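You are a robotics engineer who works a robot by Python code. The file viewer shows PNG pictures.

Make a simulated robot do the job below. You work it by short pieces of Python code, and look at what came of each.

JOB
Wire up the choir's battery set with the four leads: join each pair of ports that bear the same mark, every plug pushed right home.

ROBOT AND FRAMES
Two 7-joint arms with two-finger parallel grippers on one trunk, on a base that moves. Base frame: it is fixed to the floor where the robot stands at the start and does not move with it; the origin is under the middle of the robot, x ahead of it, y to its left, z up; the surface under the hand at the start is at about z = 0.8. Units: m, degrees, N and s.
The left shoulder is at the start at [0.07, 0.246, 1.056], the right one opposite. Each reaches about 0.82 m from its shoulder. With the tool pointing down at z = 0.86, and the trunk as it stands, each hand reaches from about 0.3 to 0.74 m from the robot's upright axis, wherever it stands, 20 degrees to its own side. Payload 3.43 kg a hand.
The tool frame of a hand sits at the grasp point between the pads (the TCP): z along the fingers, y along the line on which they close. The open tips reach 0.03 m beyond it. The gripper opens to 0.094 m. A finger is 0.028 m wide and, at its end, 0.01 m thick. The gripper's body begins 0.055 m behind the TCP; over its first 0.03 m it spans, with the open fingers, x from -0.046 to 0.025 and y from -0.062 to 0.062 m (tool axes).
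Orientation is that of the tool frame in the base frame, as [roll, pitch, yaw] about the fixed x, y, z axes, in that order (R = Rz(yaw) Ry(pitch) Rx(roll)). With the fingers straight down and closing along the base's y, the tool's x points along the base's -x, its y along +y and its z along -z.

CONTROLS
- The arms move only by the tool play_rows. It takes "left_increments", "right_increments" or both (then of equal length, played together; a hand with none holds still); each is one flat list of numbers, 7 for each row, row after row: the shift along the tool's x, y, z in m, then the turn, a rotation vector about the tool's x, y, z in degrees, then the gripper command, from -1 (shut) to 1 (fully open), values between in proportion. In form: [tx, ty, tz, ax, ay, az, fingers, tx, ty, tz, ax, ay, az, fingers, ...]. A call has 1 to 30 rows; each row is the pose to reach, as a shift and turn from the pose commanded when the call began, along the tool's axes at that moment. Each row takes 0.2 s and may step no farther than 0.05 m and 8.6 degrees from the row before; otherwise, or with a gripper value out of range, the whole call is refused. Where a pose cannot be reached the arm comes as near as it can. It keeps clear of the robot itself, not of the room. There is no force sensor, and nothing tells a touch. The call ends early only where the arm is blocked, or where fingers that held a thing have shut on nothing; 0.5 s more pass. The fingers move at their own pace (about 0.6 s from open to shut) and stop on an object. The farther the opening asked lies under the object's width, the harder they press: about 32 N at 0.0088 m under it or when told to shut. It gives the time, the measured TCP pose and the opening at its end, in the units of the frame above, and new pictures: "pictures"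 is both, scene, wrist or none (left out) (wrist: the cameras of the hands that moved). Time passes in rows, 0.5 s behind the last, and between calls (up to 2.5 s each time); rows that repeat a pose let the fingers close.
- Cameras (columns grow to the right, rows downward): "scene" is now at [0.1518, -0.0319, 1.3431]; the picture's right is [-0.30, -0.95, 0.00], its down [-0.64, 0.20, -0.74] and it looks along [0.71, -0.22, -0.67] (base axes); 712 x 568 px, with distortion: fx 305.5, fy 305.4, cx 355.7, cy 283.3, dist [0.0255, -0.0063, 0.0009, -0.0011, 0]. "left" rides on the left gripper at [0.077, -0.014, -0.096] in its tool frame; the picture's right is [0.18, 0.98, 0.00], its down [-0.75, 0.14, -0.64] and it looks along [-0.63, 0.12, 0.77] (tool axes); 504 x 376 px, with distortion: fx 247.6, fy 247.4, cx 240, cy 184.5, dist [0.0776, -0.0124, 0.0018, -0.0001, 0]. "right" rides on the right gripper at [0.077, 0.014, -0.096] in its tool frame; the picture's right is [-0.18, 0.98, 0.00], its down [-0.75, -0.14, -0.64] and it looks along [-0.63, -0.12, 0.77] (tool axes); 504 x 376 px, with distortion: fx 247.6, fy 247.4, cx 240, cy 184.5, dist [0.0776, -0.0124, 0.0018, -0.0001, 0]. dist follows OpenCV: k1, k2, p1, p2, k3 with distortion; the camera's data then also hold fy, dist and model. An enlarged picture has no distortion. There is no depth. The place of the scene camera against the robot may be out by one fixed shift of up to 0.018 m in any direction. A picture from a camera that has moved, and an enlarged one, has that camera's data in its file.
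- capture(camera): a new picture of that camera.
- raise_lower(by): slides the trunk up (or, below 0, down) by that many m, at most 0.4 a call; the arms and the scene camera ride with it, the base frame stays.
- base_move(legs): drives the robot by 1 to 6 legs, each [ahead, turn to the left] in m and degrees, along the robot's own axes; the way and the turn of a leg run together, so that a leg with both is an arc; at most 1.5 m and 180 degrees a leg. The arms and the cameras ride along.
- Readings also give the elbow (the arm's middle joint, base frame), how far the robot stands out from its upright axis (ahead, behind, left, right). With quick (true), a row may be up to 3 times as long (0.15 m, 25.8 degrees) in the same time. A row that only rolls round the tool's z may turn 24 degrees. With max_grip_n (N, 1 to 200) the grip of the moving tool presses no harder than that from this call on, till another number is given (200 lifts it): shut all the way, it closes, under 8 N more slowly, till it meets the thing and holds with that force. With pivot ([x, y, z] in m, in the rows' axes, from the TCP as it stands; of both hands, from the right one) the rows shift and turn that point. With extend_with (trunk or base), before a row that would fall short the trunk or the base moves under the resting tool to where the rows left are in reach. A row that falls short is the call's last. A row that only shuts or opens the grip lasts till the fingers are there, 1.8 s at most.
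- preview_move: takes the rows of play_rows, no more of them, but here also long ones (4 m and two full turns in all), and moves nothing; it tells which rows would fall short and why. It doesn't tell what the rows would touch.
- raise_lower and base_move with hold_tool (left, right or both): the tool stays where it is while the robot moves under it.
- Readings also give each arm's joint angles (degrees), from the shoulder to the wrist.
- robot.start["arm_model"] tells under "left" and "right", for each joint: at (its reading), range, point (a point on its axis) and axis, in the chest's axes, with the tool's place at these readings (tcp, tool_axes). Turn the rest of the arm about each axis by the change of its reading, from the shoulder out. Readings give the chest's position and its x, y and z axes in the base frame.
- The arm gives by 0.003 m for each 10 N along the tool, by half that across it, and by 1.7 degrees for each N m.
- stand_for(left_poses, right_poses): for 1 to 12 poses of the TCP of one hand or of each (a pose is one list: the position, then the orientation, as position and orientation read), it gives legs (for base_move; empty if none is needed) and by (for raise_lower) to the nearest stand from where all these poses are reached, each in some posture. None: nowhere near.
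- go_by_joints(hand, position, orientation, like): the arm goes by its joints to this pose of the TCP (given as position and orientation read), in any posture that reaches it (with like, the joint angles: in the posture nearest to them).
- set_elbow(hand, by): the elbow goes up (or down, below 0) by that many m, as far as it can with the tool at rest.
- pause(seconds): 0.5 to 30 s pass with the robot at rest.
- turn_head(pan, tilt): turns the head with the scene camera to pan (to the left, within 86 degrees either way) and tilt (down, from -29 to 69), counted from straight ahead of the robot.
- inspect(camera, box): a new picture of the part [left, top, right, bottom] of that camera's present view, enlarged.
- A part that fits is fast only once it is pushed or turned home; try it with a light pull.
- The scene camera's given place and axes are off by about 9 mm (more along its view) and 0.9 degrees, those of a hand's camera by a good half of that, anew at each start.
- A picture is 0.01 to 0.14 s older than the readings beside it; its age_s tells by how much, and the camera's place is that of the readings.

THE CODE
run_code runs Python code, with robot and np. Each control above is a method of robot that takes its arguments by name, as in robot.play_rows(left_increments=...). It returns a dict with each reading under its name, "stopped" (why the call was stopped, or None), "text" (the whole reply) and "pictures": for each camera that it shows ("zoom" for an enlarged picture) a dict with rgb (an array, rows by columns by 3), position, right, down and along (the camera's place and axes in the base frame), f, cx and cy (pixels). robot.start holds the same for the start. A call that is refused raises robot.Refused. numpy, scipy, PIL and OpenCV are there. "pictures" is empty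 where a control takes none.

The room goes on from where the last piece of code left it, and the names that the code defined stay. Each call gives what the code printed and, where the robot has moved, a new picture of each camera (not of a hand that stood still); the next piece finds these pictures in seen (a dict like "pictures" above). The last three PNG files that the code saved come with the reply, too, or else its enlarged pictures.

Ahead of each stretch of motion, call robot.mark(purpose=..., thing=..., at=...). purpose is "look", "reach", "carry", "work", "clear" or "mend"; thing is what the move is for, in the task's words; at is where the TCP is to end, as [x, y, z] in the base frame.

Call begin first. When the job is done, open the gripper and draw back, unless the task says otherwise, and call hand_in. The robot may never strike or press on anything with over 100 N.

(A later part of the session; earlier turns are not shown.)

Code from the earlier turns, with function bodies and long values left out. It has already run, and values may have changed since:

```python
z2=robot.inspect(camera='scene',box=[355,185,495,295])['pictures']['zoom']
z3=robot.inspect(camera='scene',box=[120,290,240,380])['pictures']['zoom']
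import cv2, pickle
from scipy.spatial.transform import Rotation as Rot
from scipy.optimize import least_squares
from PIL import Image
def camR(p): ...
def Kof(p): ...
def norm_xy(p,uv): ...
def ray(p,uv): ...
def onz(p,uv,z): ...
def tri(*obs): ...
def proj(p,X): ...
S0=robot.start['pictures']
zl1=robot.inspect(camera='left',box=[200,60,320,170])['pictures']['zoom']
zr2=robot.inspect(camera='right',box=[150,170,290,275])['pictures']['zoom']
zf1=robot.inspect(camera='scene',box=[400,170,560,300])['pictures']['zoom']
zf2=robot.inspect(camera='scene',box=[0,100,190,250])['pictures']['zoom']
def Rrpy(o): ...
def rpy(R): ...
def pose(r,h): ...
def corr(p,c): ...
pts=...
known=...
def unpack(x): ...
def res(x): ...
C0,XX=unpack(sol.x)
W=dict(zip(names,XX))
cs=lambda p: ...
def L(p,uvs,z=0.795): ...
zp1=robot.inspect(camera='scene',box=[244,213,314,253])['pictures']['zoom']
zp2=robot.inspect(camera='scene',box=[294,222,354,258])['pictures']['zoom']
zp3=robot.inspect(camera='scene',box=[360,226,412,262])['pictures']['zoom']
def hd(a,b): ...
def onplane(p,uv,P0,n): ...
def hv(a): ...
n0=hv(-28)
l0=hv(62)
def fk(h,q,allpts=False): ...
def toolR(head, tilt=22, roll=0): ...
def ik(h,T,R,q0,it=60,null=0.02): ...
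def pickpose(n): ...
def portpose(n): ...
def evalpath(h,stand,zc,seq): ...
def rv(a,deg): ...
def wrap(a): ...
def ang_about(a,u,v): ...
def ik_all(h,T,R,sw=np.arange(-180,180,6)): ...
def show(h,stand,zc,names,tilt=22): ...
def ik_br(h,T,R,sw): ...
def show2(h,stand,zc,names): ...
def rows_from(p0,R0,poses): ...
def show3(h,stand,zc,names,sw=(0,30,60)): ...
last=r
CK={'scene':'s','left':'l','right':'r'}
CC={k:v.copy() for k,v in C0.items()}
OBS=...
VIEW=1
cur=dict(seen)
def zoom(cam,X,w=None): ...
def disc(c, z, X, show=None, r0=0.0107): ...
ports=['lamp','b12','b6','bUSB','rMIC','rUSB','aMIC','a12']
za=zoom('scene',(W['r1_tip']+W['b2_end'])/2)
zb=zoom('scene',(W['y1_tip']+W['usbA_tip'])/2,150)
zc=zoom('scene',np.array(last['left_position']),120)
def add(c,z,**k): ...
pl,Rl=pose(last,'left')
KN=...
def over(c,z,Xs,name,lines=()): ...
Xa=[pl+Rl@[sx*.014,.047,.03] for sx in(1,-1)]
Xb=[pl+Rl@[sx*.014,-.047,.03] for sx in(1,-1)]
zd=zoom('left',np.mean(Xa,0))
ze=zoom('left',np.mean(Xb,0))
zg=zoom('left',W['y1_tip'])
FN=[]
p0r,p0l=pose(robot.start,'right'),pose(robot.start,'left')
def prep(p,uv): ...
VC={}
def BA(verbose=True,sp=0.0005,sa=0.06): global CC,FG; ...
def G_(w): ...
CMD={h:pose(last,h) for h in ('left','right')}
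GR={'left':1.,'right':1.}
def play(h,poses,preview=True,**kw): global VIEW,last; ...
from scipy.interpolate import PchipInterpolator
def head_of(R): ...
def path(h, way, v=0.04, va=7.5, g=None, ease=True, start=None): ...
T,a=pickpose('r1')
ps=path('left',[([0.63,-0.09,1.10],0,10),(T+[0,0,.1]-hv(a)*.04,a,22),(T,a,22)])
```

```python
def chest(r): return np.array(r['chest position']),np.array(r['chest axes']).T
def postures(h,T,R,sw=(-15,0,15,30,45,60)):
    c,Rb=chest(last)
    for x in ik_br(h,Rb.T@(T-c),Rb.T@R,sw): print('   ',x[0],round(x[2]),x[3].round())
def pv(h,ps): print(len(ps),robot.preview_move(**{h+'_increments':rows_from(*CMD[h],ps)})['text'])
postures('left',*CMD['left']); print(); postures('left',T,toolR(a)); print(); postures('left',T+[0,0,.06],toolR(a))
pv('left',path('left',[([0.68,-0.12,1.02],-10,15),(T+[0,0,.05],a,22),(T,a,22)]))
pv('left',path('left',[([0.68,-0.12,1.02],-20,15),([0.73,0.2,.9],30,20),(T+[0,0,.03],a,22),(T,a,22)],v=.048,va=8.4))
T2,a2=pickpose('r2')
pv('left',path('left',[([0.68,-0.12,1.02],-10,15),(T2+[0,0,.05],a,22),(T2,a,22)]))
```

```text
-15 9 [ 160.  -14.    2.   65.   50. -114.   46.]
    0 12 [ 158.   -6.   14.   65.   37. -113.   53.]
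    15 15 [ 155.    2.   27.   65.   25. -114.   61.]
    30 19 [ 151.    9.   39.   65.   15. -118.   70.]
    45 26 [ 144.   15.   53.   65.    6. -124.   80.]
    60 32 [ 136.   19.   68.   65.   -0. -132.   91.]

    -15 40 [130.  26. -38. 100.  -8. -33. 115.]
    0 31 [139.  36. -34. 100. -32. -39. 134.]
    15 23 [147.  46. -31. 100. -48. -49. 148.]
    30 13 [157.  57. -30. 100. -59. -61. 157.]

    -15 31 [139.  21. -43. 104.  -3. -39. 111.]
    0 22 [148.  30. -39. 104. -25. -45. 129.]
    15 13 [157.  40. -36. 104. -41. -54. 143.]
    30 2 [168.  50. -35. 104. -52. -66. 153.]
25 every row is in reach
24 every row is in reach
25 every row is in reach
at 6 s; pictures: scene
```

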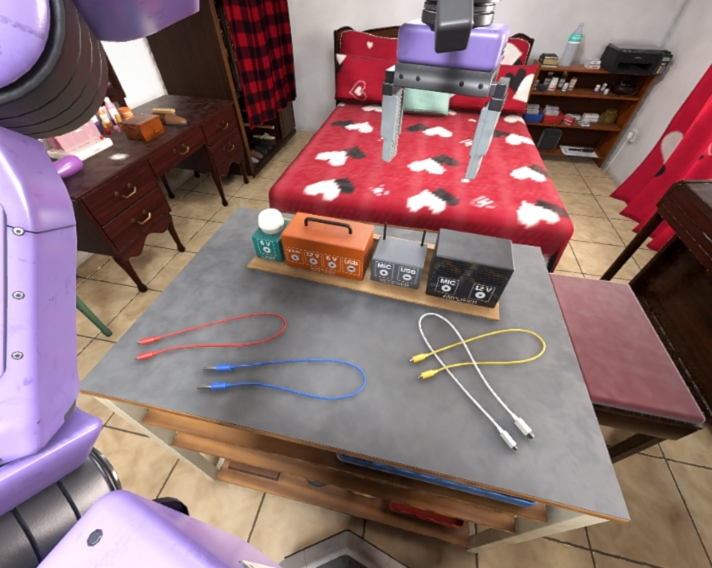

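```python
def mark(p,t,X): robot.mark(purpose=p,thing=t,at=[float(v) for v in X])
mark('reach','red lead, first plug',T)
r=play('left',path('left',[([0.69,-0.10,1.0],-12,18)],v=.048))
def see_ports(cam,names,minin=60):
    c=CK[cam]; p=robot.capture(camera=cam)['pictures'][cam]; H,Wd=p['rgb'].shape[:2]; out={}
    for n in names:
        pc=corr(p,CC[c]); u,v=proj(pc,W[n])[0]; dep=(W[n]-pc['position'])@pc['along']
        if dep<0.05 or not(10<u<Wd-10 and 10<v<H-10): continue
        z=zoom(cam,W[n]); d=disc(c,z,W[n],r0=0.0108); ok=d[2]>=minin and abs(d[1]-10.8)<.5
        print(n,d[1:],ok); out[n]=z
        if ok: OBS.append((VIEW,c,z,d[0],n))
    return out
_=see_ports('left',ports)
```

```text
t 7.9 stop None pos [ 0.6893 -0.099   1.0014] err mm [-0.7  1.   1.4] deg [-0.07  0.12 -0.03] w 0.0939 q [159.8, 35.9, 11.7, 117.6, -52.1, -56.1, 83.4] chest 1.1363
lamp (np.float64(10.86), 45, np.float64(-3.2), np.float64(1.8)) False
b12 (np.float64(10.72), 90, np.float64(-3.7), np.float64(2.2)) True
b6 (np.float64(10.68), 90, np.float64(-3.6), np.float64(2.1)) True
bUSB (np.float64(10.7), 56, np.float64(-3.6), np.float64(2.4)) False
rMIC (np.float64(10.68), 90, np.float64(-3.6), np.float64(2.5)) True
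rUSB (np.float64(10.75), 90, np.float64(-4.0), np.float64(2.8)) True
at 8 s; pictures: scene, left, 071_zoom.png, 073_zoom.png, 075_zoom.png
```

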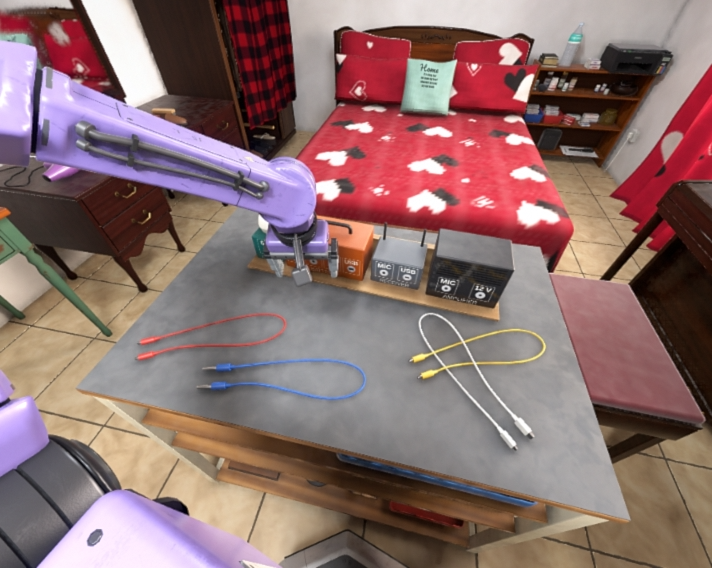

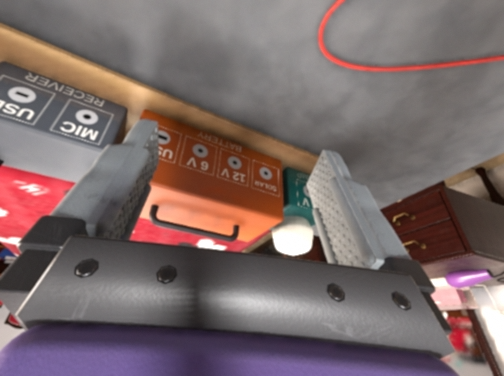

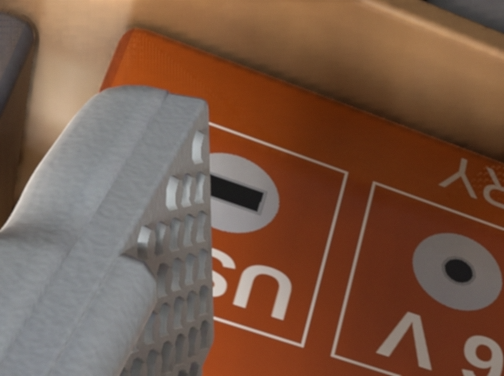

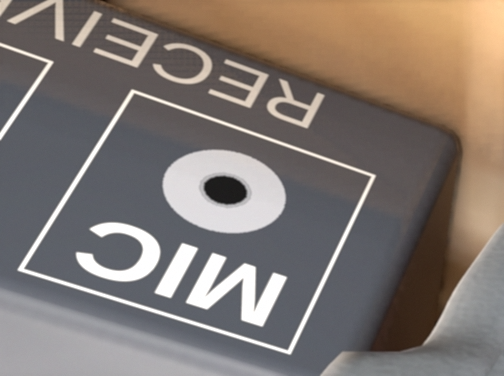

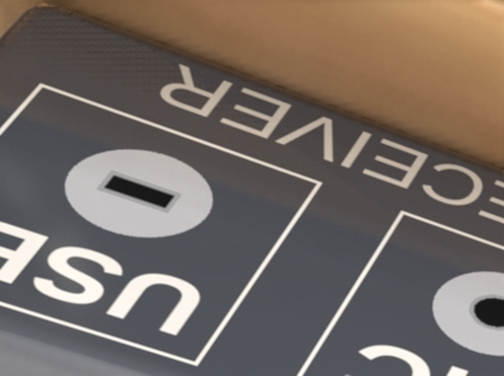

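```python
for p,ps_ in ((S0['left'],p0l),(zd,(pl,Rl)),(seen['left'],pose(last,'left')),(seen['left'],CMD['left'])):
    print(ps_[1].T@(p['position']-ps_[0]),Rot.from_matrix(ps_[1].T@camR(p)).as_rotvec(degrees=True))
print(cur['left']['position'],seen['left']['position'],seen['scene']['position'],za['position'],seen['scene']['along'],za['along'])
r=robot.capture(camera='left'); print(r.keys())
BA(verbose=ports+['r1_tip','r1_end'])
```

```text
[ 0.0755 -0.0149 -0.0976] [-33.3678 -27.4519  75.8447]
[ 0.0764 -0.0125 -0.0964] [-33.2512 -27.5293  75.9913]
[ 0.0766 -0.0144 -0.0952] [-33.2651 -27.6707  76.0474]
[ 0.0768 -0.0134 -0.097 ] [-33.1136 -27.6528  76.0399]
[ 0.5864 -0.0917  1.0685] [ 0.5864 -0.0917  1.0685] [ 0.2487 -0.0901  1.4161] [ 0.2486 -0.0901  1.4157] [ 0.6782 -0.1452 -0.7204] [ 0.6782 -0.1453 -0.7203]
dict_keys(['stopped', 'text', 'taken', 'pictures'])
cost 25.1 n 87 G [-0.027   0.3905]
s [ 1.5 16.  19.6] [ 0.19  1.02 -0.2 ] sd [1.5 1.2 1.1] [0.13 0.15 0.1 ]
l [-0.5 -4.6 -2.6] [ 0.15 -0.31 -0.23] sd [0.5 0.5 1. ] [0.18 0.16 0.09]
r [ 1.6 -3.3 -0. ] [ 0.16 -0.5  -0.14] sd [1.7 1.6 1.2] [0.18 0.19 0.12]
bad []
(0, 's') [-0.2  0.2 -0.2] [-0.01  0.01 -0.02]
(1, 'l') [-0.1 -0.  -0. ] [ 0.   -0.01 -0.01]
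(1, 's') [ 0.2 -0.1  0.3] [0.01 0.   0.02]
(2, 'l') [ 0.9 -0.1  0.1] [-0.    0.07  0.03]
a12 [ 0.6623 -0.4988  0.8485] [2.1 1.9 2.2] n,l 0.8189 -0.1294
aMIC [ 0.7027 -0.4299  0.8456] [2.5 1.8 2.6] n,l 0.8222 -0.0497
b12 [ 0.8666 -0.1237  0.8465] [2.8 1.  2.1] n,l 0.8232 0.2976
b6 [ 0.8412 -0.1695  0.8471] [2.2 1.  1.8] n,l 0.8223 0.2452
bUSB [ 0.8171 -0.2157  0.8466] [2.4 1.  1.9] n,l 0.8227 0.1931
lamp [ 0.9407 -0.0049  0.8455] [3.  1.1 2.1] n,l 0.8328 0.4373
r1_end [0.7305 0.2407 0.802 ] [2.5 1.7 2.5] n,l 0.532 0.5555
r1_tip [0.7254 0.2859 0.8023] [2.9 2.  3. ] n,l 0.5062 0.593
rMIC [ 0.7861 -0.2948  0.8468] [1.6 1.1 1.3] n,l 0.8325 0.1088
rUSB [ 0.7578 -0.3479  0.8468] [1.6 1.1 1.4] n,l 0.8324 0.0485
at 8 s; pictures: none, as the robot has not moved
```

```python
import inspect as _i
MS={'left':[],'right':[]}
def addmount(h,p,ps_): MS[h].append(np.r_[ps_[1].T@(p['position']-ps_[0]),Rot.from_matrix(ps_[1].T@camR(p)).as_rotvec()])
addmount('left',S0['left'],p0l);addmount('left',zd,(pl,Rl));addmount('left',seen['left'],pose(last,'left'));addmount('right',S0['right'],p0r)
def nominal(s):
    pos=np.array([0.0767,-0.0142*s,-0.0964]); al=np.array([-0.6315,0.1185*s,0.7663]);al/=np.linalg.norm(al)
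    ri=np.cross(al,[0,0,1.]);ri/=np.linalg.norm(ri); return pos,np.array([ri,np.cross(al,ri),al]).T
MT={'left':nominal(1),'right':nominal(-1)}
def tool_of(h,p):
    U,_,Vt=np.linalg.svd(camR(p)); R=U@Vt@MT[h][1].T; return np.array(p['position'])-R@MT[h][0],R
def true_pose(h): return tool_of(h,robot.capture(camera=h)['pictures'][h])
tp={(0,'L'):tool_of('left',S0['left']),(0,'R'):tool_of('right',S0['right']),(1,'L'):tool_of('left',zd)}
FN=[o[:4]+(tp[(0,'R')] if o[2] is zf1 else tp[(0,'L')] if o[2] is zf2 else tp[(1,'L')],)+o[5:] for o in FN]
_play=play
def play(h,poses,**kw):
    r=_play(h,poses,**kw); p,R=true_pose(h); TP[h]=(p,R); e=p-poses[-1][0]
    print('  true',p,'err n,l,z mm',(np.array([e@n0,e@l0,e[2]])*1000).round(2),'deg',Rot.from_matrix(R@poses[-1][1].T).as_rotvec(degrees=True).round(2)); return r
TP={}
T,a=pickpose('r1')
r=play('left',path('left',[(T+[0,0,.06]-hv(a)*.01,a,22)],v=.048,va=8.2,g=G_(0.04)))
zh=zoom('left',(W['r1_tip']+W['r1_end']+W['r2_tip']+W['r2_end'])/4,130)
over('l',zh,[W[k] for k in('r1_tip','r1_end','r2_tip','r2_end')],'a')
```

```text
t 11.3 stop None pos [0.7295 0.2433 0.8929] err mm [-0.9  1.6  2.9] deg [-0.    0.   -0.24] w 0.0401 q [153.8, 34.9, -35.7, 104.7, -35.3, -50.7, 139.1] chest 1.1357
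  true [0.7302 0.2423 0.8935] err n,l,z mm [-0.39  0.52  3.53] deg [-0.11  0.09 -0.21]
at 11 s; pictures: scene, left, a.png
```

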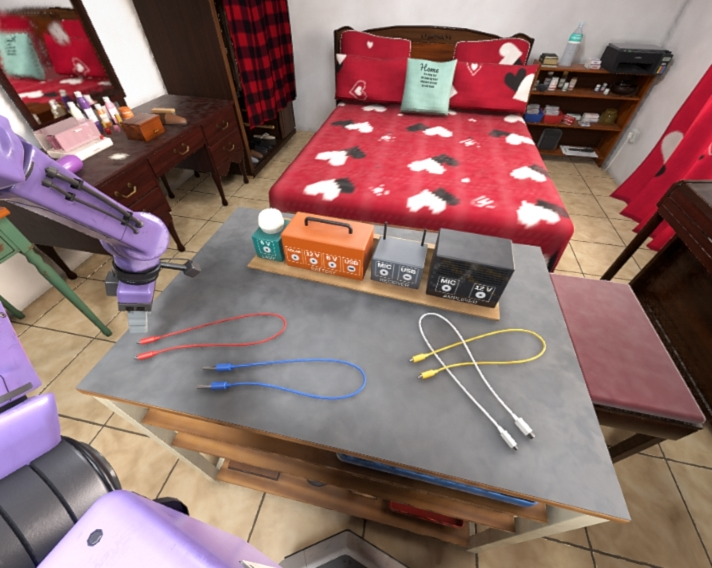

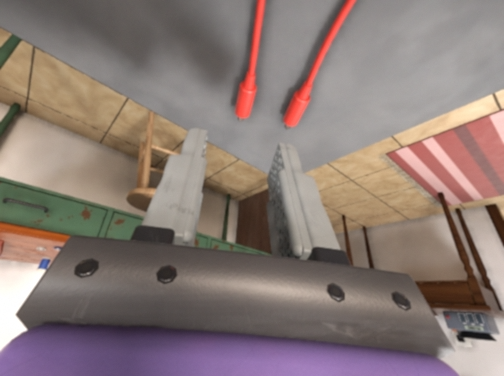

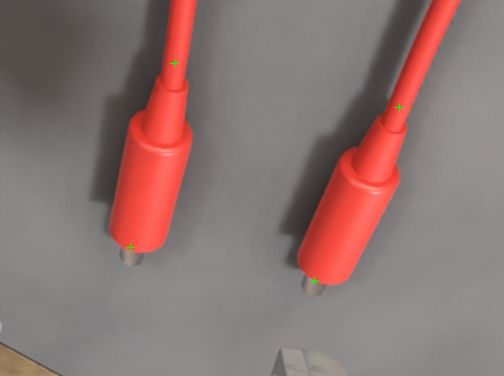

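```python
add('l',zh,r1_tip=(130,258),r1_end=(174,86),r2_tip=(312,290),r2_end=(394,126))
src=_i.getsource(BA) if False else None
def BA(verbose=True,ss=0.002):
    global CC,FG
    nm=sorted({o[4] for o in OBS}); vs=sorted({(o[0],o[1]) for o in OBS}|{(o[0],o[1]) for o in FN if o[0] is not None}); ck='slr'
    al=OBS+FN; pp=[prep(o[2],o[3]) for o in al]
    P=np.array([a[0] for a in pp]);R=np.array([a[1] for a in pp]);xy=np.array([a[2] for a in pp]);f=np.array([a[3] for a in pp])
    w=np.minimum(f,1900)/np.array([(0.5 if o[4] in ports else 0.7 if o[4].endswith('_c') else 2) for o in OBS]+[o[6] for o in FN])
    ci=np.array([ck.index(o[1]) for o in al]); vi=np.array([vs.index((o[0],o[1])) if o[0] is not None else len(vs) for o in al]); ni=np.array([nm.index(o[4]) for o in OBS])
    Xi=np.array([W[n] for n in nm]); nv=len(vs)
    Fp=np.array([o[4][0] for o in FN]);FR=np.array([o[4][1] for o in FN]);Fs=np.array([o[5] for o in FN])
    vsig=np.array([[ss if v[1]=='s' else 0.00012]*3+[np.radians(.01)]*3 for v in vs])
    def un(x): return x[:18].reshape(3,6),x[18:20],x[20:20+6*nv].reshape(nv,6),x[20+6*nv:].reshape(-1,3)
    def rs(x):
        C,G,V,X=un(x); D=C[ci]+np.vstack([V,np.zeros(6)])[vi]
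        Fl=np.c_[Fs[:,0]*(.014+G[0]),Fs[:,1]*(Fs[:,2]+G[1]),np.full(len(Fs),.03)]
        XW=np.vstack([X[ni],Fp+np.einsum('nij,nj->ni',FR,Fl)])
        Xc=Rot.from_rotvec(-D[:,3:]).apply(np.einsum('nji,nj->ni',R,XW-P)-D[:,:3])
        e=(Xc[:,:2]/Xc[:,2:]-xy)*w[:,None]
        return np.r_[e.ravel(),C[0,:3]/.012,C[0,3:]/.012,C[1:,:3].ravel()/.004,C[1:,3:].ravel()/.007,G/.0005,(V/vsig).ravel(),(X-Xi).ravel()/.05]
    s=least_squares(rs,np.r_[np.concatenate([CC[k] for k in ck]),0,0,np.zeros(6*nv),Xi.ravel()],x_scale=1e-3,loss='soft_l1',f_scale=2,max_nfev=40)
    C,FG,V,X=un(s.x); CC={k:C[i].copy() for i,k in enumerate(ck)}
    sd=np.sqrt(np.diag(np.linalg.inv(s.jac.T@s.jac))); sC,_,_,sX=un(sd)
    for n,x_ in zip(nm,X): W[n]=x_.copy()
    for v,x_ in zip(vs,V): VC[v]=x_.copy()
    print('cost',round(s.cost,1),'n',len(al),'G',FG*1000)
    for i,k in enumerate(ck): print(k,(C[i,:3]*1000).round(1),np.degrees(C[i,3:]).round(2),'sd',(sC[i,:3]*1000).round(1),np.degrees(sC[i,3:]).round(2))
    e=np.abs(s.fun[:2*len(al)]).reshape(-1,2).max(1)
    print('bad',[(o[0],o[1],o[4] if isinstance(o[4],str) else o[5],round(float(a),1)) for o,a in zip(al,e) if a>2.5])
    for v in vs:
        if v[1]=='s' or np.abs(VC[v][:3]).max()>.0002: print(v,(VC[v][:3]*1000).round(1),np.degrees(VC[v][3:]).round(2))
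    for n,x_,s_ in zip(nm,X,sX):
        if verbose is True or n in verbose: print(n,x_,(s_*1000).round(1),'n,l',round(x_@n0,4),round(x_@l0,4))
BA(ports+['r1_tip','r1_end','r2_tip','r2_end'])
def cc(c,z,v=None): return corr(z,CC[c]+VC.get((v,c),np.zeros(6)))
def colmap(z,col):
    a=z['rgb'].astype(np.float32); R_,G,B=a[...,0],a[...,1],a[...,2]
    return {'r':(R_-G,50),'b':(B-R_,55),'y':(R_-B,65),'w':(a.min(2),165)}[col]
def contour(z,col,thr=None):
    m,t=colmap(z,col); t=thr or t; m=cv2.GaussianBlur(m,(0,0),0.7)-t; P=[]
    j,i=np.nonzero(m[:,:-1]*m[:,1:]<0); P.append(np.c_[i+m[j,i]/(m[j,i]-m[j,i+1]),j])
    j,i=np.nonzero(m[:-1]*m[1:]<0); P.append(np.c_[i,j+m[j,i]/(m[j,i]-m[j+1,i])])
    return np.vstack(P)
TH=np.radians(np.arange(0,360,12))
def plugR(yaw,pitch,roll=0): return Rot.from_euler('ZYX',[yaw,-pitch,roll],degrees=True).as_matrix()
def circ(s,r): return np.c_[np.full(len(TH),s),r*np.cos(TH),r*np.sin(TH)]
def parts(x,D):
    # x: body centre, yaw, pitch; D: body length, radius, relief radii and length
    R=plugR(x[3],x[4]); Lb,rb,r1,r2,Lr=D; e=.0004
    return [np.vstack(q)@R.T+x[:3] for q in ([circ(Lb/2,rb-e),circ(Lb/2-e,rb),circ(-Lb/2+e,rb),circ(-Lb/2,rb-e)],[circ(-Lb/2,r1),circ(-Lb/2-Lr,r2)])]
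def pj(zc_,X):
    Xc=(X-zc_['position'])@camR(zc_); return Xc[:,:2]/Xc[:,2:]*zc_['f']+[zc_['cx'],zc_['cy']]
from scipy.spatial import ConvexHull
def sdist(zc_,pp,E):
    out=[]
    for q in pp:
        eq=ConvexHull(pj(zc_,q)).equations; out.append((E@eq[:,:2].T+eq[:,2]).max(1))
    return np.min(out,0)
def drawfit(zc_,pp,name,extra=()):
    im=cv2.resize(zc_['rgb'],None,fx=1.5,fy=1.5,interpolation=cv2.INTER_CUBIC)
    for q in pp:
        u=pj(zc_,q); u=u[ConvexHull(u).vertices]; cv2.polylines(im,[(((u+.5)*1.5-.5)*16).round().astype(np.int32)],True,(0,255,255),1,cv2.LINE_AA,4)
    for X in extra: cv2.drawMarker(im,tuple(int(round((a+.5)*1.5-.5)) for a in pj(zc_,np.array([X]))[0]),(0,255,0),cv2.MARKER_CROSS,11,1)
    Image.fromarray(im).save(name+'.png')
def fitplug(views,col,x0,D,freeD=False,shift=True,prior=None,gates=(10,4,2.5),fn=None):
    # views: corrected pictures; each but the first may shift by a few px
    fn=fn or parts; x=np.array(x0,float); D=np.array(D,float); Es=[contour(z,col) for z in views]; sh=np.zeros((len(views),2)); k=len(x)
    for gate in gates:
        Ek=[E[np.abs(sdist(z,fn(x,D),E-s))<gate] for z,E,s in zip(views,Es,sh)]
        def un(v): return v[:k],(v[k:k+len(D)] if freeD else D),np.vstack([[0,0],v[k+len(D):].reshape(-1,2)])
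        def rs(v):
            xx,DD,s_=un(v); pp=fn(xx,DD)
            return np.concatenate([sdist(z,pp,E-s) for z,E,s in zip(views,Ek,s_)]+[s_.ravel()*(0.05 if shift else 100),(v[k:k+len(D)]-D)*100]+([np.tile(prior(xx),25)] if prior else []))
        s=least_squares(rs,np.r_[x,D,sh[1:].ravel()],x_scale=np.r_[[1e-3]*3,[1]*(k-3),[1e-3]*len(D),[1]*(2*len(views)-2)],loss='soft_l1',f_scale=0.7,max_nfev=40)
        x,D,sh=un(s.x)
    print('fit',x,'rms',np.sqrt(np.mean(s.fun**2)).round(2),[len(E) for E in Ek],sh[1:].round(1).tolist(),D*1000 if freeD else '')
    return x,D,sh
DR=[.028,.0063,.004,.003,.010]; PL={}
for n in ('r1','r2'):
    a_=hd(W[n+'_end'],W[n+'_tip']); vw=[cc('l',zh),cc('s',za,1),cc('s',z3,0),cc('l',zl1)]
    x,D,sh=fitplug(vw,'r',np.r_[W[n+'_end']+hv(a_)*.024,a_,0],DR,freeD=True); PL[n]=(x,D,sh)
drawfit(vw[0],parts(*PL['r1'][:2])+parts(*PL['r2'][:2]),'a');drawfit(vw[1],parts(*PL['r1'][:2])+parts(*PL['r2'][:2]),'b')
```

```text
cost 30.0 n 91 G [0.1182 0.8487]
s [-0.2 14.6 18.1] [ 0.1   1.12 -0.07] sd [1.7 1.6 1.6] [0.07 0.08 0.07]
l [ 1.8 -4.2 -3.9] [ 0.16 -0.51 -0.13] sd [0.3 0.4 0.8] [0.1  0.08 0.07]
r [ 1.5 -3.4 -1.8] [ 0.18 -0.4   0.02] sd [1.7 1.7 0.9] [0.16 0.15 0.09]
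bad []
(0, 's') [-0.2  0.3 -0.1] [-0. -0. -0.]
(1, 's') [0.2 0.1 0.5] [0. 0. 0.]
a12 [ 0.6604 -0.4977  0.8496] [1.6 1.5 1.7] n,l 0.8168 -0.1293
aMIC [ 0.7004 -0.4284  0.8473] [2.2 1.5 2.4] n,l 0.8195 -0.0495
b12 [ 0.8634 -0.1233  0.8493] [2.2 0.4 1.6] n,l 0.8202 0.2965
b6 [ 0.8383 -0.1688  0.8498] [1.7 0.5 1.3] n,l 0.8194 0.2445
bUSB [ 0.815  -0.215   0.8486] [1.7 0.5 1.3] n,l 0.8205 0.1928
lamp [ 0.9389 -0.0048  0.8474] [2.2 0.5 1.5] n,l 0.8312 0.4365
r1_end [0.7282 0.2403 0.8067] [0.4 0.7 1.1] n,l 0.5301 0.5541
r1_tip [0.7238 0.2852 0.8057] [0.4 0.8 1. ] n,l 0.5051 0.5916
r2_end [0.6887 0.2356 0.8065] [0.5 0.5 0.9] n,l 0.4974 0.5313
r2_tip [0.6837 0.2803 0.8063] [0.5 0.6 0.9] n,l 0.4721 0.5685
rMIC [ 0.7837 -0.2937  0.8489] [1.1 0.6 0.8] n,l 0.8298 0.1086
rUSB [ 0.7553 -0.3467  0.8488] [1.  0.6 0.8] n,l 0.8296 0.0485
fit [ 0.7259  0.2639  0.8059 96.7308  0.178 ] rms 0.52 [571, 393, 415, 185] [[3.1, -0.8], [2.4, -1.2], [-0.0, -1.0]] [26.3171  6.1073  4.2851  1.3936 19.773 ]
fit [ 0.6864  0.259   0.8063 96.6989 -0.038 ] rms 0.52 [625, 407, 431, 191] [[1.9, 0.5], [1.2, 0.2], [0.6, -1.6]] [26.2516  6.1103  4.3121  1.478  19.4447]
at 11 s; pictures: a.png, b.png
```

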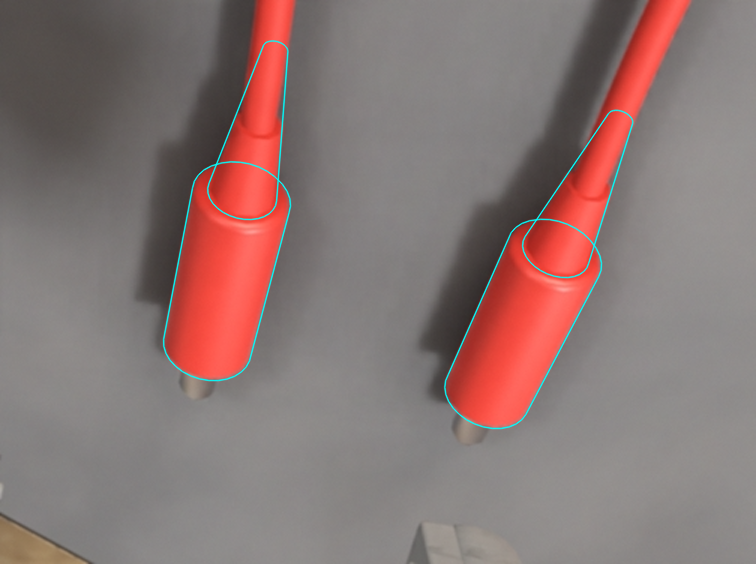

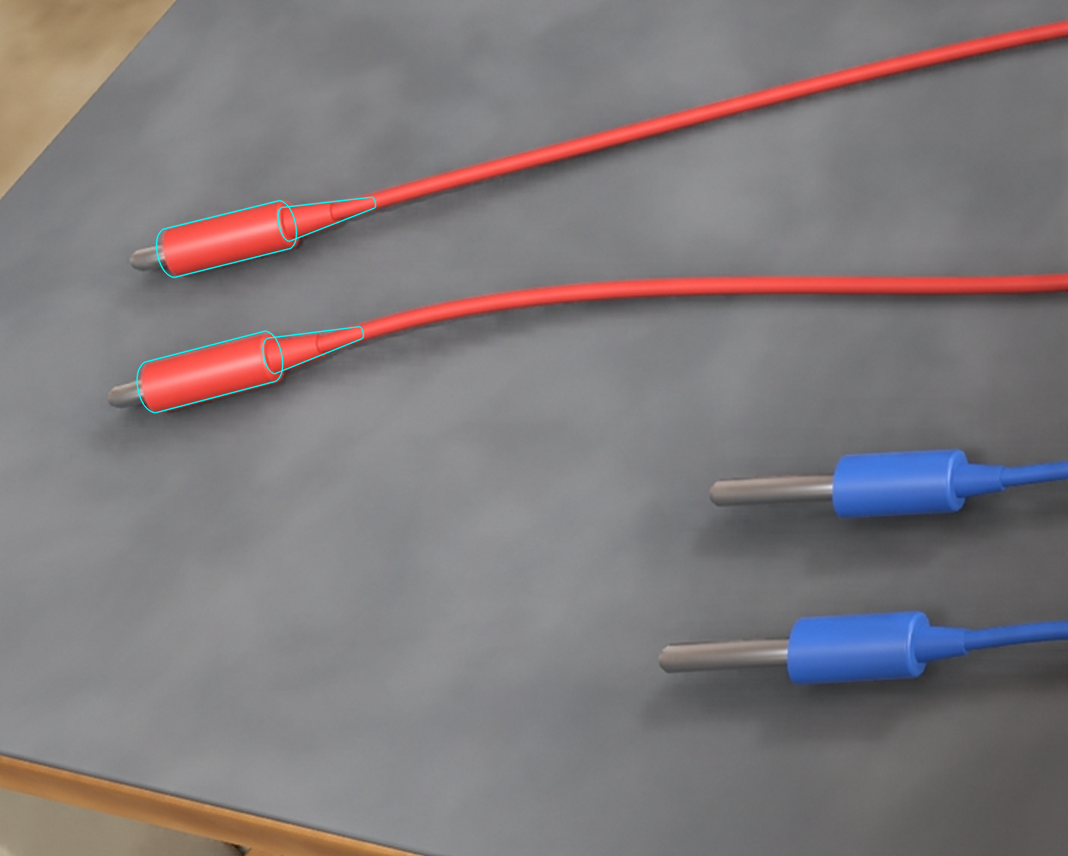

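```python
DR=[.0262,.0061,.0043,.0029,.010]
def addc(n,x,views,sh,ids):
    W[n+'_c']=x[:3].copy()
    for z,s_,(v,c,raw) in zip(views,sh,ids): OBS.append((v,c,raw,pj(z,x[None,:3])[0]+s_,n+'_c'))
for n in ('r1','r2'):
    x,D,sh=fitplug(vw,'r',PL[n][0],DR,gates=(2.5,)); PL[n]=(x,D,sh); addc(n,x,vw,sh,[(VIEW,'l',zh),(1,'s',za),(0,'s',z3),(0,'l',zl1)])
def grasp(x,Lb,tilt,zt=0.800,gap=0.003,clr=0.0015):
    t=np.radians(tilt); T=x[:3]+hv(x[3])*(Lb/2-gap-(.03*np.sin(t)+.014*np.cos(t))); T[2]=zt+clr+.03*np.cos(t)+.014*np.sin(t); return T,x[3],tilt
def sync(h): CMD[h]=true_pose(h)
sync('left'); g=grasp(PL['r1'][0],.026,13); print(g)
mark('reach','red lead, first plug',g[0])
r=play('left',path('left',[g],v=.02))
zi=zoom('left',PL['r1'][0][:3],100)
x,D,sh=fitplug([cc('l',zi)],'r',PL['r1'][0],DR,prior=lambda x:[(x[2]-.806)*300,x[4]*.3])
drawfit(cc('l',zi),parts(x,D),'a')
zs=zoom('scene',x[:3]); over('s',zs,[x[:3]],'b')
```

```text
fit [ 0.726   0.2635  0.8063 96.5659  0.2746] rms 0.29 [510, 298, 334, 159] [[2.1, 0.4], [1.3, 0.2], [0.6, -1.4]] 
fit [ 0.6866  0.2586  0.8066 96.5318  0.1368] rms 0.29 [547, 343, 365, 166] [[1.2, 1.5], [0.5, 1.4], [1.1, -2.0]] 
(array([0.7272, 0.2532, 0.8339]), np.float64(96.56585122091305), 13)
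t 12.8 stop None pos [0.7269 0.2542 0.8323] err mm [-0.3  1.  -1.6] deg [0.39 0.14 0.16] w 0.0402 q [153.3, 46.8, -36.6, 101.3, -40.1, -42.9, 134.4] chest 1.1361
  true [0.7272 0.2529 0.8328] err n,l,z mm [ 0.08 -0.2  -1.12] deg [0.32 0.25 0.09]
fit [ 0.725   0.2647  0.804  96.4609  1.8062] rms 0.58 [759] []
at 13 s; pictures: scene, left, a.png, b.png
```

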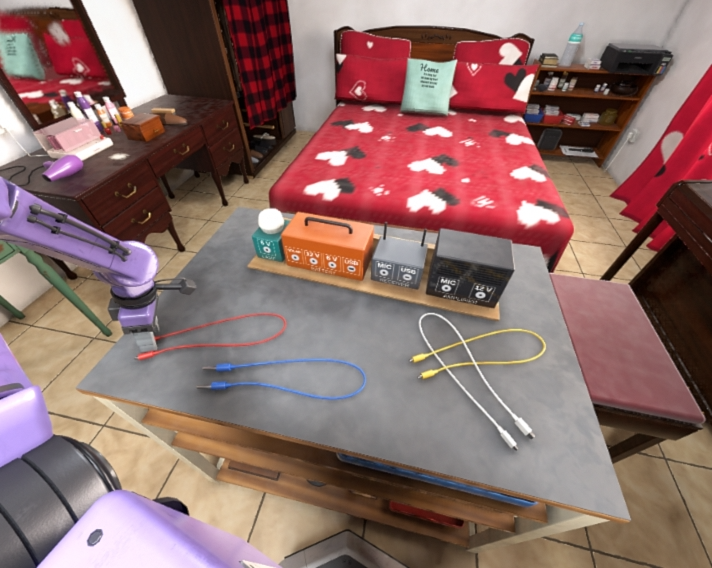

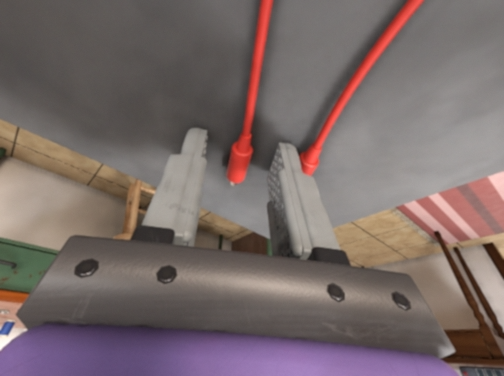

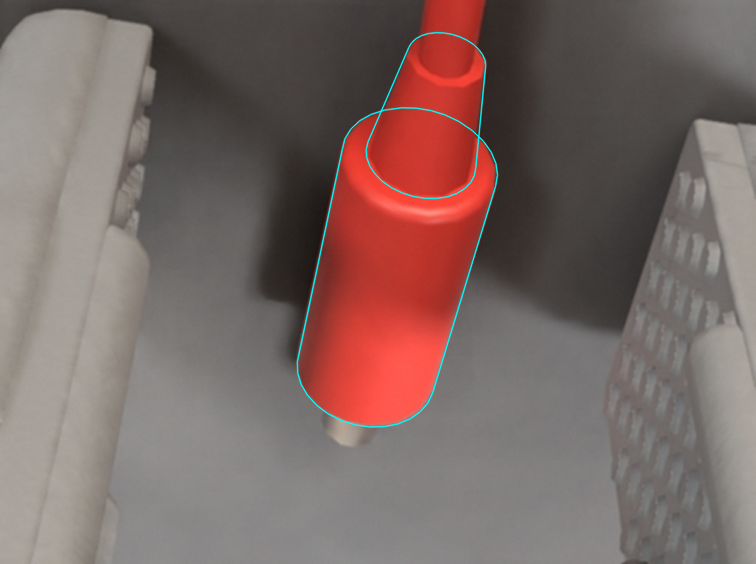

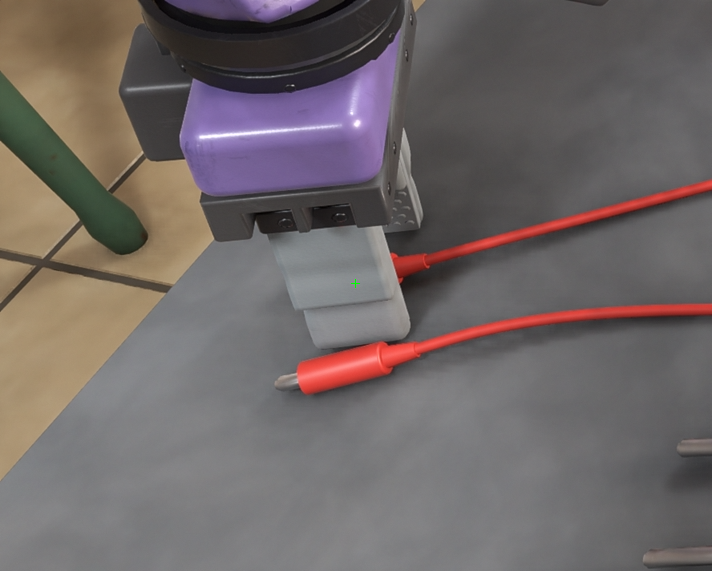

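```python
def contour(z,col,thr=None):
    m,t=colmap(z,col); t=thr or t; m=cv2.GaussianBlur(m,(0,0),0.8); k=cv2.getStructuringElement(cv2.MORPH_ELLIPSE,(9,9))
    hi=cv2.dilate(m,k); lo=cv2.erode(m,k); ok=(hi>t)&(lo<t*(0.6 if col!='w' else 1))&(hi-lo>25); m=m-(hi+lo)/2+1e-3; P=[]
    j,i=np.nonzero((m[:,:-1]*m[:,1:]<0)&ok[:,1:]); P.append(np.c_[i+m[j,i]/(m[j,i]-m[j,i+1]),j])
    j,i=np.nonzero((m[:-1]*m[1:]<0)&ok[1:]); P.append(np.c_[i,j+m[j,i]/(m[j,i]-m[j+1,i])])
    return np.vstack(P)
OBS=[o for o in OBS if not o[4].endswith('_c')]
zj=zoom('left',PL['r2'][0][:3],100)
ids=[(VIEW,'l',zi),(VIEW-1,'l',zh),(1,'s',za),(0,'s',z3),(0,'l',zl1)]
for n in ('r1','r2'):
    I=ids if n=='r1' else ids[1:]
    vw=[cc(c,z,v) for v,c,z in I]
    x,D,sh=fitplug(vw,'r',PL[n][0],DR,gates=(12,5,2.5),prior=lambda x:[x[4]*1.]); PL[n]=(x,D,sh); addc(n,x,vw,sh,I)
BA(['b6','lamp','r1_c','r2_c'])
print('in tool before',TP['left'][1].T@(W['r1_c']-TP['left'][0]))
r=play('left',[(*CMD['left'],-1.)])
zk=zoom('left',W['r1_c'],100)
x,D,sh=fitplug([cc('l',zk)],'r',np.r_[W['r1_c'],PL['r1'][0][3:]],DR,prior=lambda x:[(x[2]-W['r1_c'][2])*3000,x[4]*.3])
drawfit(cc('l',zk),parts(x,D),'a');print('in tool',TP['left'][1].T@(x[:3]-TP['left'][0]))
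```

```text
fit [ 0.725   0.2649  0.8038 96.4668  0.5752] rms 0.62 [748, 509, 334, 346, 157] [[-3.9, 2.0], [4.1, -6.6], [3.5, -7.4], [-2.0, 1.7]] 
fit [ 0.6855  0.2607  0.8042 96.4684  0.131 ] rms 0.58 [544, 350, 368, 165] [[5.3, -5.9], [4.8, -6.8], [-2.5, 0.9]] 
cost 39.2 n 100 G [0.1791 1.0907]
s [-0.1 15.1 17.2] [ 0.12  1.11 -0.12] sd [1.7 1.6 1.6] [0.06 0.08 0.05]
l [ 1.7 -3.9 -4.6] [ 0.21 -0.47 -0.12] sd [0.2 0.2 0.6] [0.06 0.07 0.06]
r [ 2.1 -3.5 -2.6] [ 0.2  -0.47 -0.04] sd [1.6 1.7 0.8] [0.16 0.14 0.08]
bad []
(0, 's') [-0.1  0.3 -0. ] [-0. -0. -0.]
(1, 's') [0.1 0.1 0.4] [0. 0. 0.]
b6 [ 0.8377 -0.1686  0.8501] [1.5 0.5 1.3] n,l 0.8188 0.2444
lamp [ 0.9379 -0.0045  0.8477] [1.8 0.5 1.3] n,l 0.8303 0.4364
r1_c [0.7256 0.2636 0.8053] [0.2 0.5 0.6] n,l 0.5169 0.5734
r2_c [0.6859 0.2591 0.8054] [0.3 0.4 0.6] n,l 0.4839 0.5508
in tool before [-0.0042  0.0003  0.0292]
t 13.3 stop None pos [0.7265 0.2541 0.8323] err mm [-0.7  0.9 -1.6] deg [ 0.33 -0.26  0.17] w 0.0104 q [153.4, 46.6, -37.0, 101.7, -40.6, -42.0, 134.5] chest 1.1361
  true [0.7273 0.2544 0.8322] err n,l,z mm [-0.48  1.14 -1.72] deg [ 0.23 -0.33  0.18]
fit [ 0.7262  0.2655  0.8052 96.1331  0.8766] rms 1.04 [296] [] 
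in tool [-0.0047 -0.      0.0288]
at 13 s; pictures: scene, left, a.png
```

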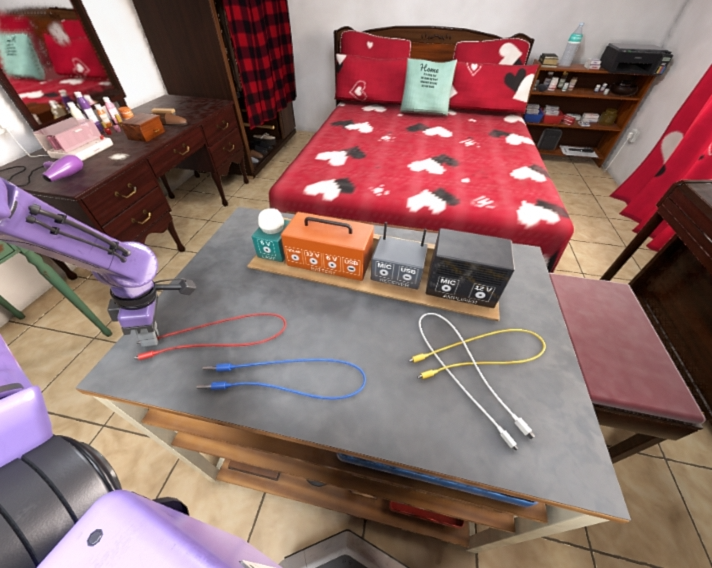

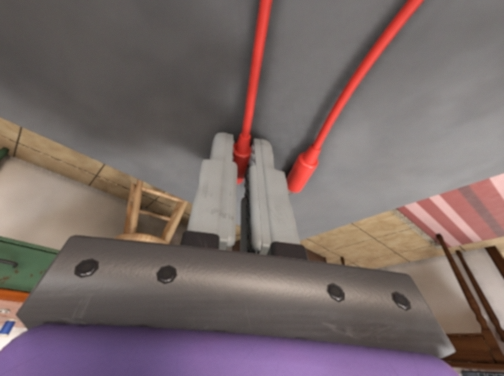

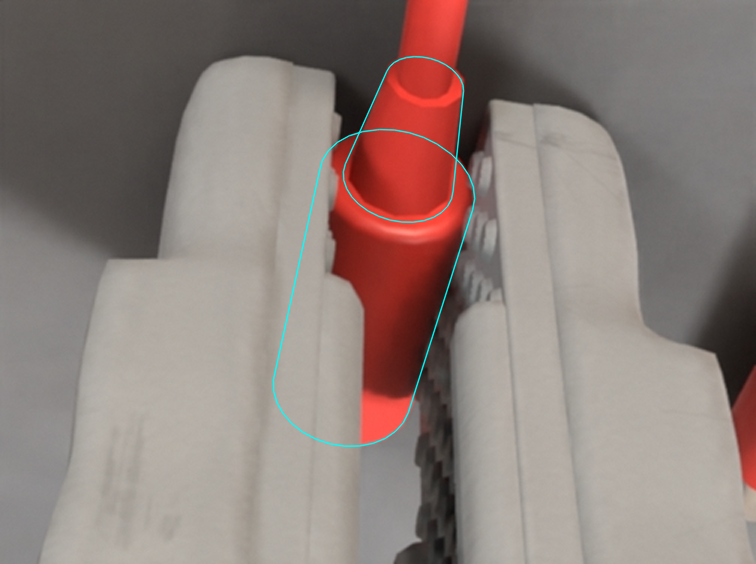

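```python
def inhand(h,x): p,R=TP[h]; return R.T@(x[:3]-p),R.T@plugR(*x[3:])
IH={'left':inhand('left',x)}
def plug_now(h):
    p,R=TP[h]; e=Rot.from_matrix(R@IH[h][1]).as_euler('ZYX',degrees=True); return np.r_[p+R@IH[h][0],e[0],-e[1],e[2]]
def NL(n,l,z): return n0*n+l0*l+np.array([0,0,z])
mark('carry','red lead to battery 6 V port',W['b6']-n0*.04+[0,0,.027])
p=CMD['left'][0]
ps=path('left',[(p+[0.003,0,.025],95,13),([0.815,0.14,0.90],50,13),(NL(0.757,0.315,0.895),-20,13)],v=.04,va=7.5)
r=play('left',ps)
def refit(h,col,D,pr=None,name='a',w=100,fn=None,k=5,gates=(8,4,2)):
    c=CK[h]; x0=plug_now(h)[:k]; z=zoom(h,x0[:3],w); zc_=cc(c,z); d=x0[:3]-zc_['position']; d/=np.linalg.norm(d)
    x,_,_=fitplug([zc_],col,x0,D,prior=pr or (lambda x:np.r_[(x[:3]-x0[:3])@d*3000,(x[3:]-x0[3:])*.2]),gates=gates,fn=fn)
    print('shift mm',((x-x0)[:3]*1000).round(1),(x-x0)[3:].round(1),'in tool',inhand(h,x)[0]); drawfit(zc_,(fn or parts)(x,D),name); return x
zz=see_ports('left',ports); x=refit('left','r',DR)
```

```text
t 17.3 stop None pos [ 0.8168 -0.0768  0.8933] err mm [ 0.5  0.5 -1.7] deg [ 0.12 -0.25  0.25] w 0.0105 q [129.4, 43.3, 19.0, 86.9, -49.4, -52.6, 52.6] chest 1.1364
  true [ 0.817  -0.0768  0.8928] err n,l,z mm [ 0.43  0.72 -2.17] deg [ 0.21 -0.11  0.26]
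lamp (np.float64(10.76), 90, np.float64(2.2), np.float64(0.1)) True
b12 (np.float64(10.57), 45, np.float64(2.2), np.float64(-0.1)) False
b6 (np.float64(10.54), 90, np.float64(2.6), np.float64(-0.1)) True
bUSB (np.float64(10.63), 90, np.float64(1.9), np.float64(0.2)) True
fit [  0.8274  -0.0808   0.8659 -20.1468   3.1979] rms 0.55 [213] [] 
shift mm [-0.1 -0.3  0. ] [0.2 2.5] in tool [-0.0048 -0.0003  0.0288]
at 17 s; pictures: scene, left, a.png
```

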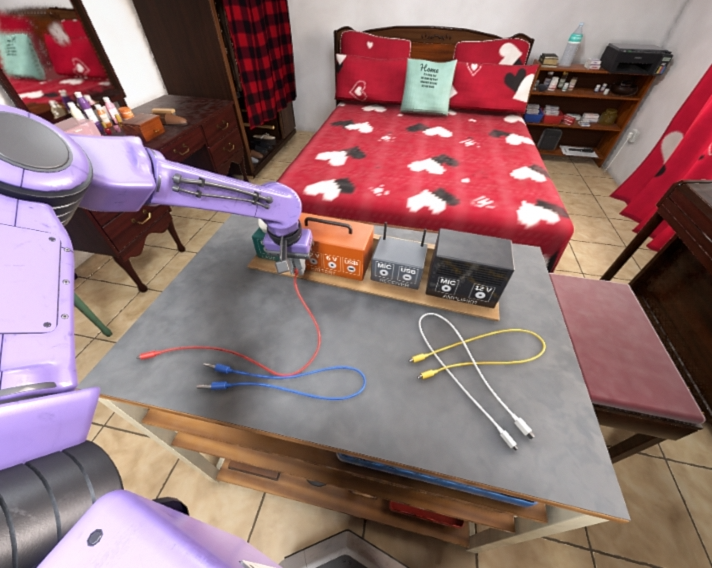

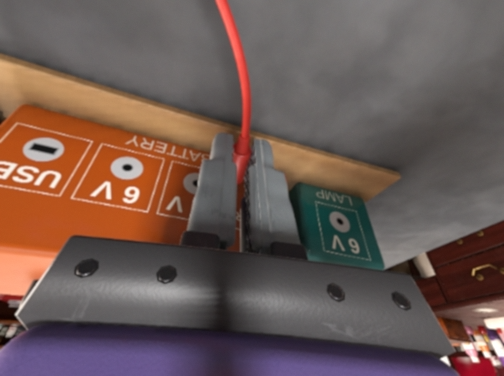

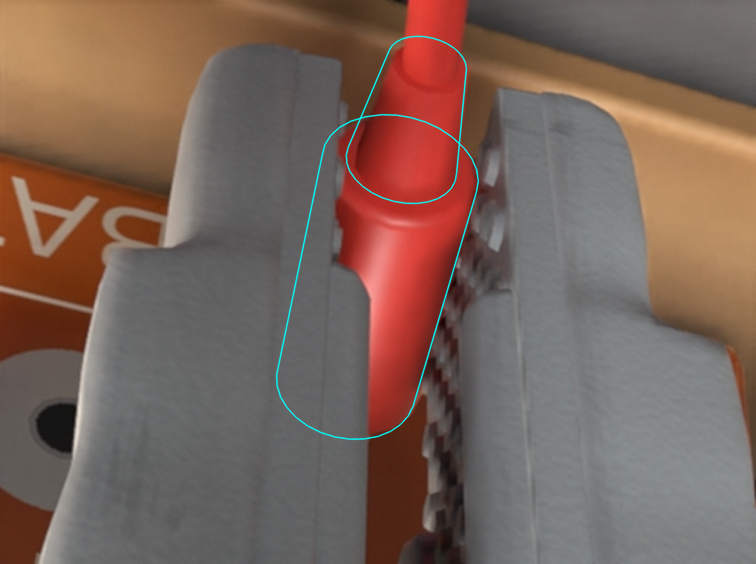

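```python
BA(ports+['r1_c'])
def canon(z,f=2200,c=(215,520),size=(520,560)):
    s=z['f']/f; M=np.array([[s,0,z['cx']-s*c[0]],[0,s,z['cy']-s*c[1]]]); return cv2.warpAffine(z['rgb'],M,size,flags=cv2.INTER_CUBIC|cv2.WARP_INVERSE_MAP)
zm=zoom('left',x[:3],100)
Image.fromarray(np.hstack([canon(zk),canon(zm)])).save('a.png')
zs=zoom('scene',x[:3]); drawfit(cc('s',zs,1),parts(plug_now('left')[:5],DR),'b')
print(hd(W['b12'],W['bUSB'])+90,hd(W['b6'],W['bUSB'])+90,hd(W['rMIC'],W['rUSB'])+90)
```

```text
cost 51.6 n 103 G [0.106  0.8012]
s [ 1.5 15.  18.1] [ 0.13  0.94 -0.2 ] sd [1.7 1.6 1.5] [0.05 0.07 0.05]
l [ 1.3 -4.2 -3.6] [ 0.15 -0.34 -0.18] sd [0.2 0.2 0.5] [0.04 0.05 0.05]
r [ 1.1 -3.  -1.2] [ 0.19 -0.33 -0.15] sd [1.5 1.7 0.8] [0.16 0.13 0.07]
bad []
(0, 's') [-0.   0.4 -0. ] [-0. -0. -0.]
(1, 's') [ 0.1 -0.   0.4] [0. 0. 0.]
(2, 'l') [0.9 0.1 0. ] [-0.    0.01 -0.  ]
(4, 'l') [-0.2  0.2  0. ] [-0. -0. -0.]
a12 [ 0.6624 -0.4977  0.8489] [1.4 1.3 1.6] n,l 0.8185 -0.1285
aMIC [ 0.7021 -0.4282  0.8467] [2.  1.5 2.3] n,l 0.8209 -0.0485
b12 [ 0.8646 -0.1221  0.8485] [1.8 0.4 1.4] n,l 0.8208 0.2981
b6 [ 0.8416 -0.1684  0.8473] [0.6 0.4 0.6] n,l 0.8221 0.2464
bUSB [ 0.8167 -0.2143  0.8476] [0.5 0.4 0.5] n,l 0.8217 0.1942
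lamp [ 0.9374 -0.0032  0.8483] [1.2 0.4 0.8] n,l 0.8292 0.4372
r1_c [0.7256 0.2643 0.8049] [0.2 0.4 0.5] n,l 0.5165 0.574
rMIC [ 0.7849 -0.293   0.8483] [0.7 0.5 0.7] n,l 0.8306 0.1098
rUSB [ 0.7566 -0.3461  0.8482] [0.6 0.6 0.7] n,l 0.8306 0.0496
-27.51318374532339 -28.483957106014557 -28.065658559801534
at 17 s; pictures: a.png, b.png
```

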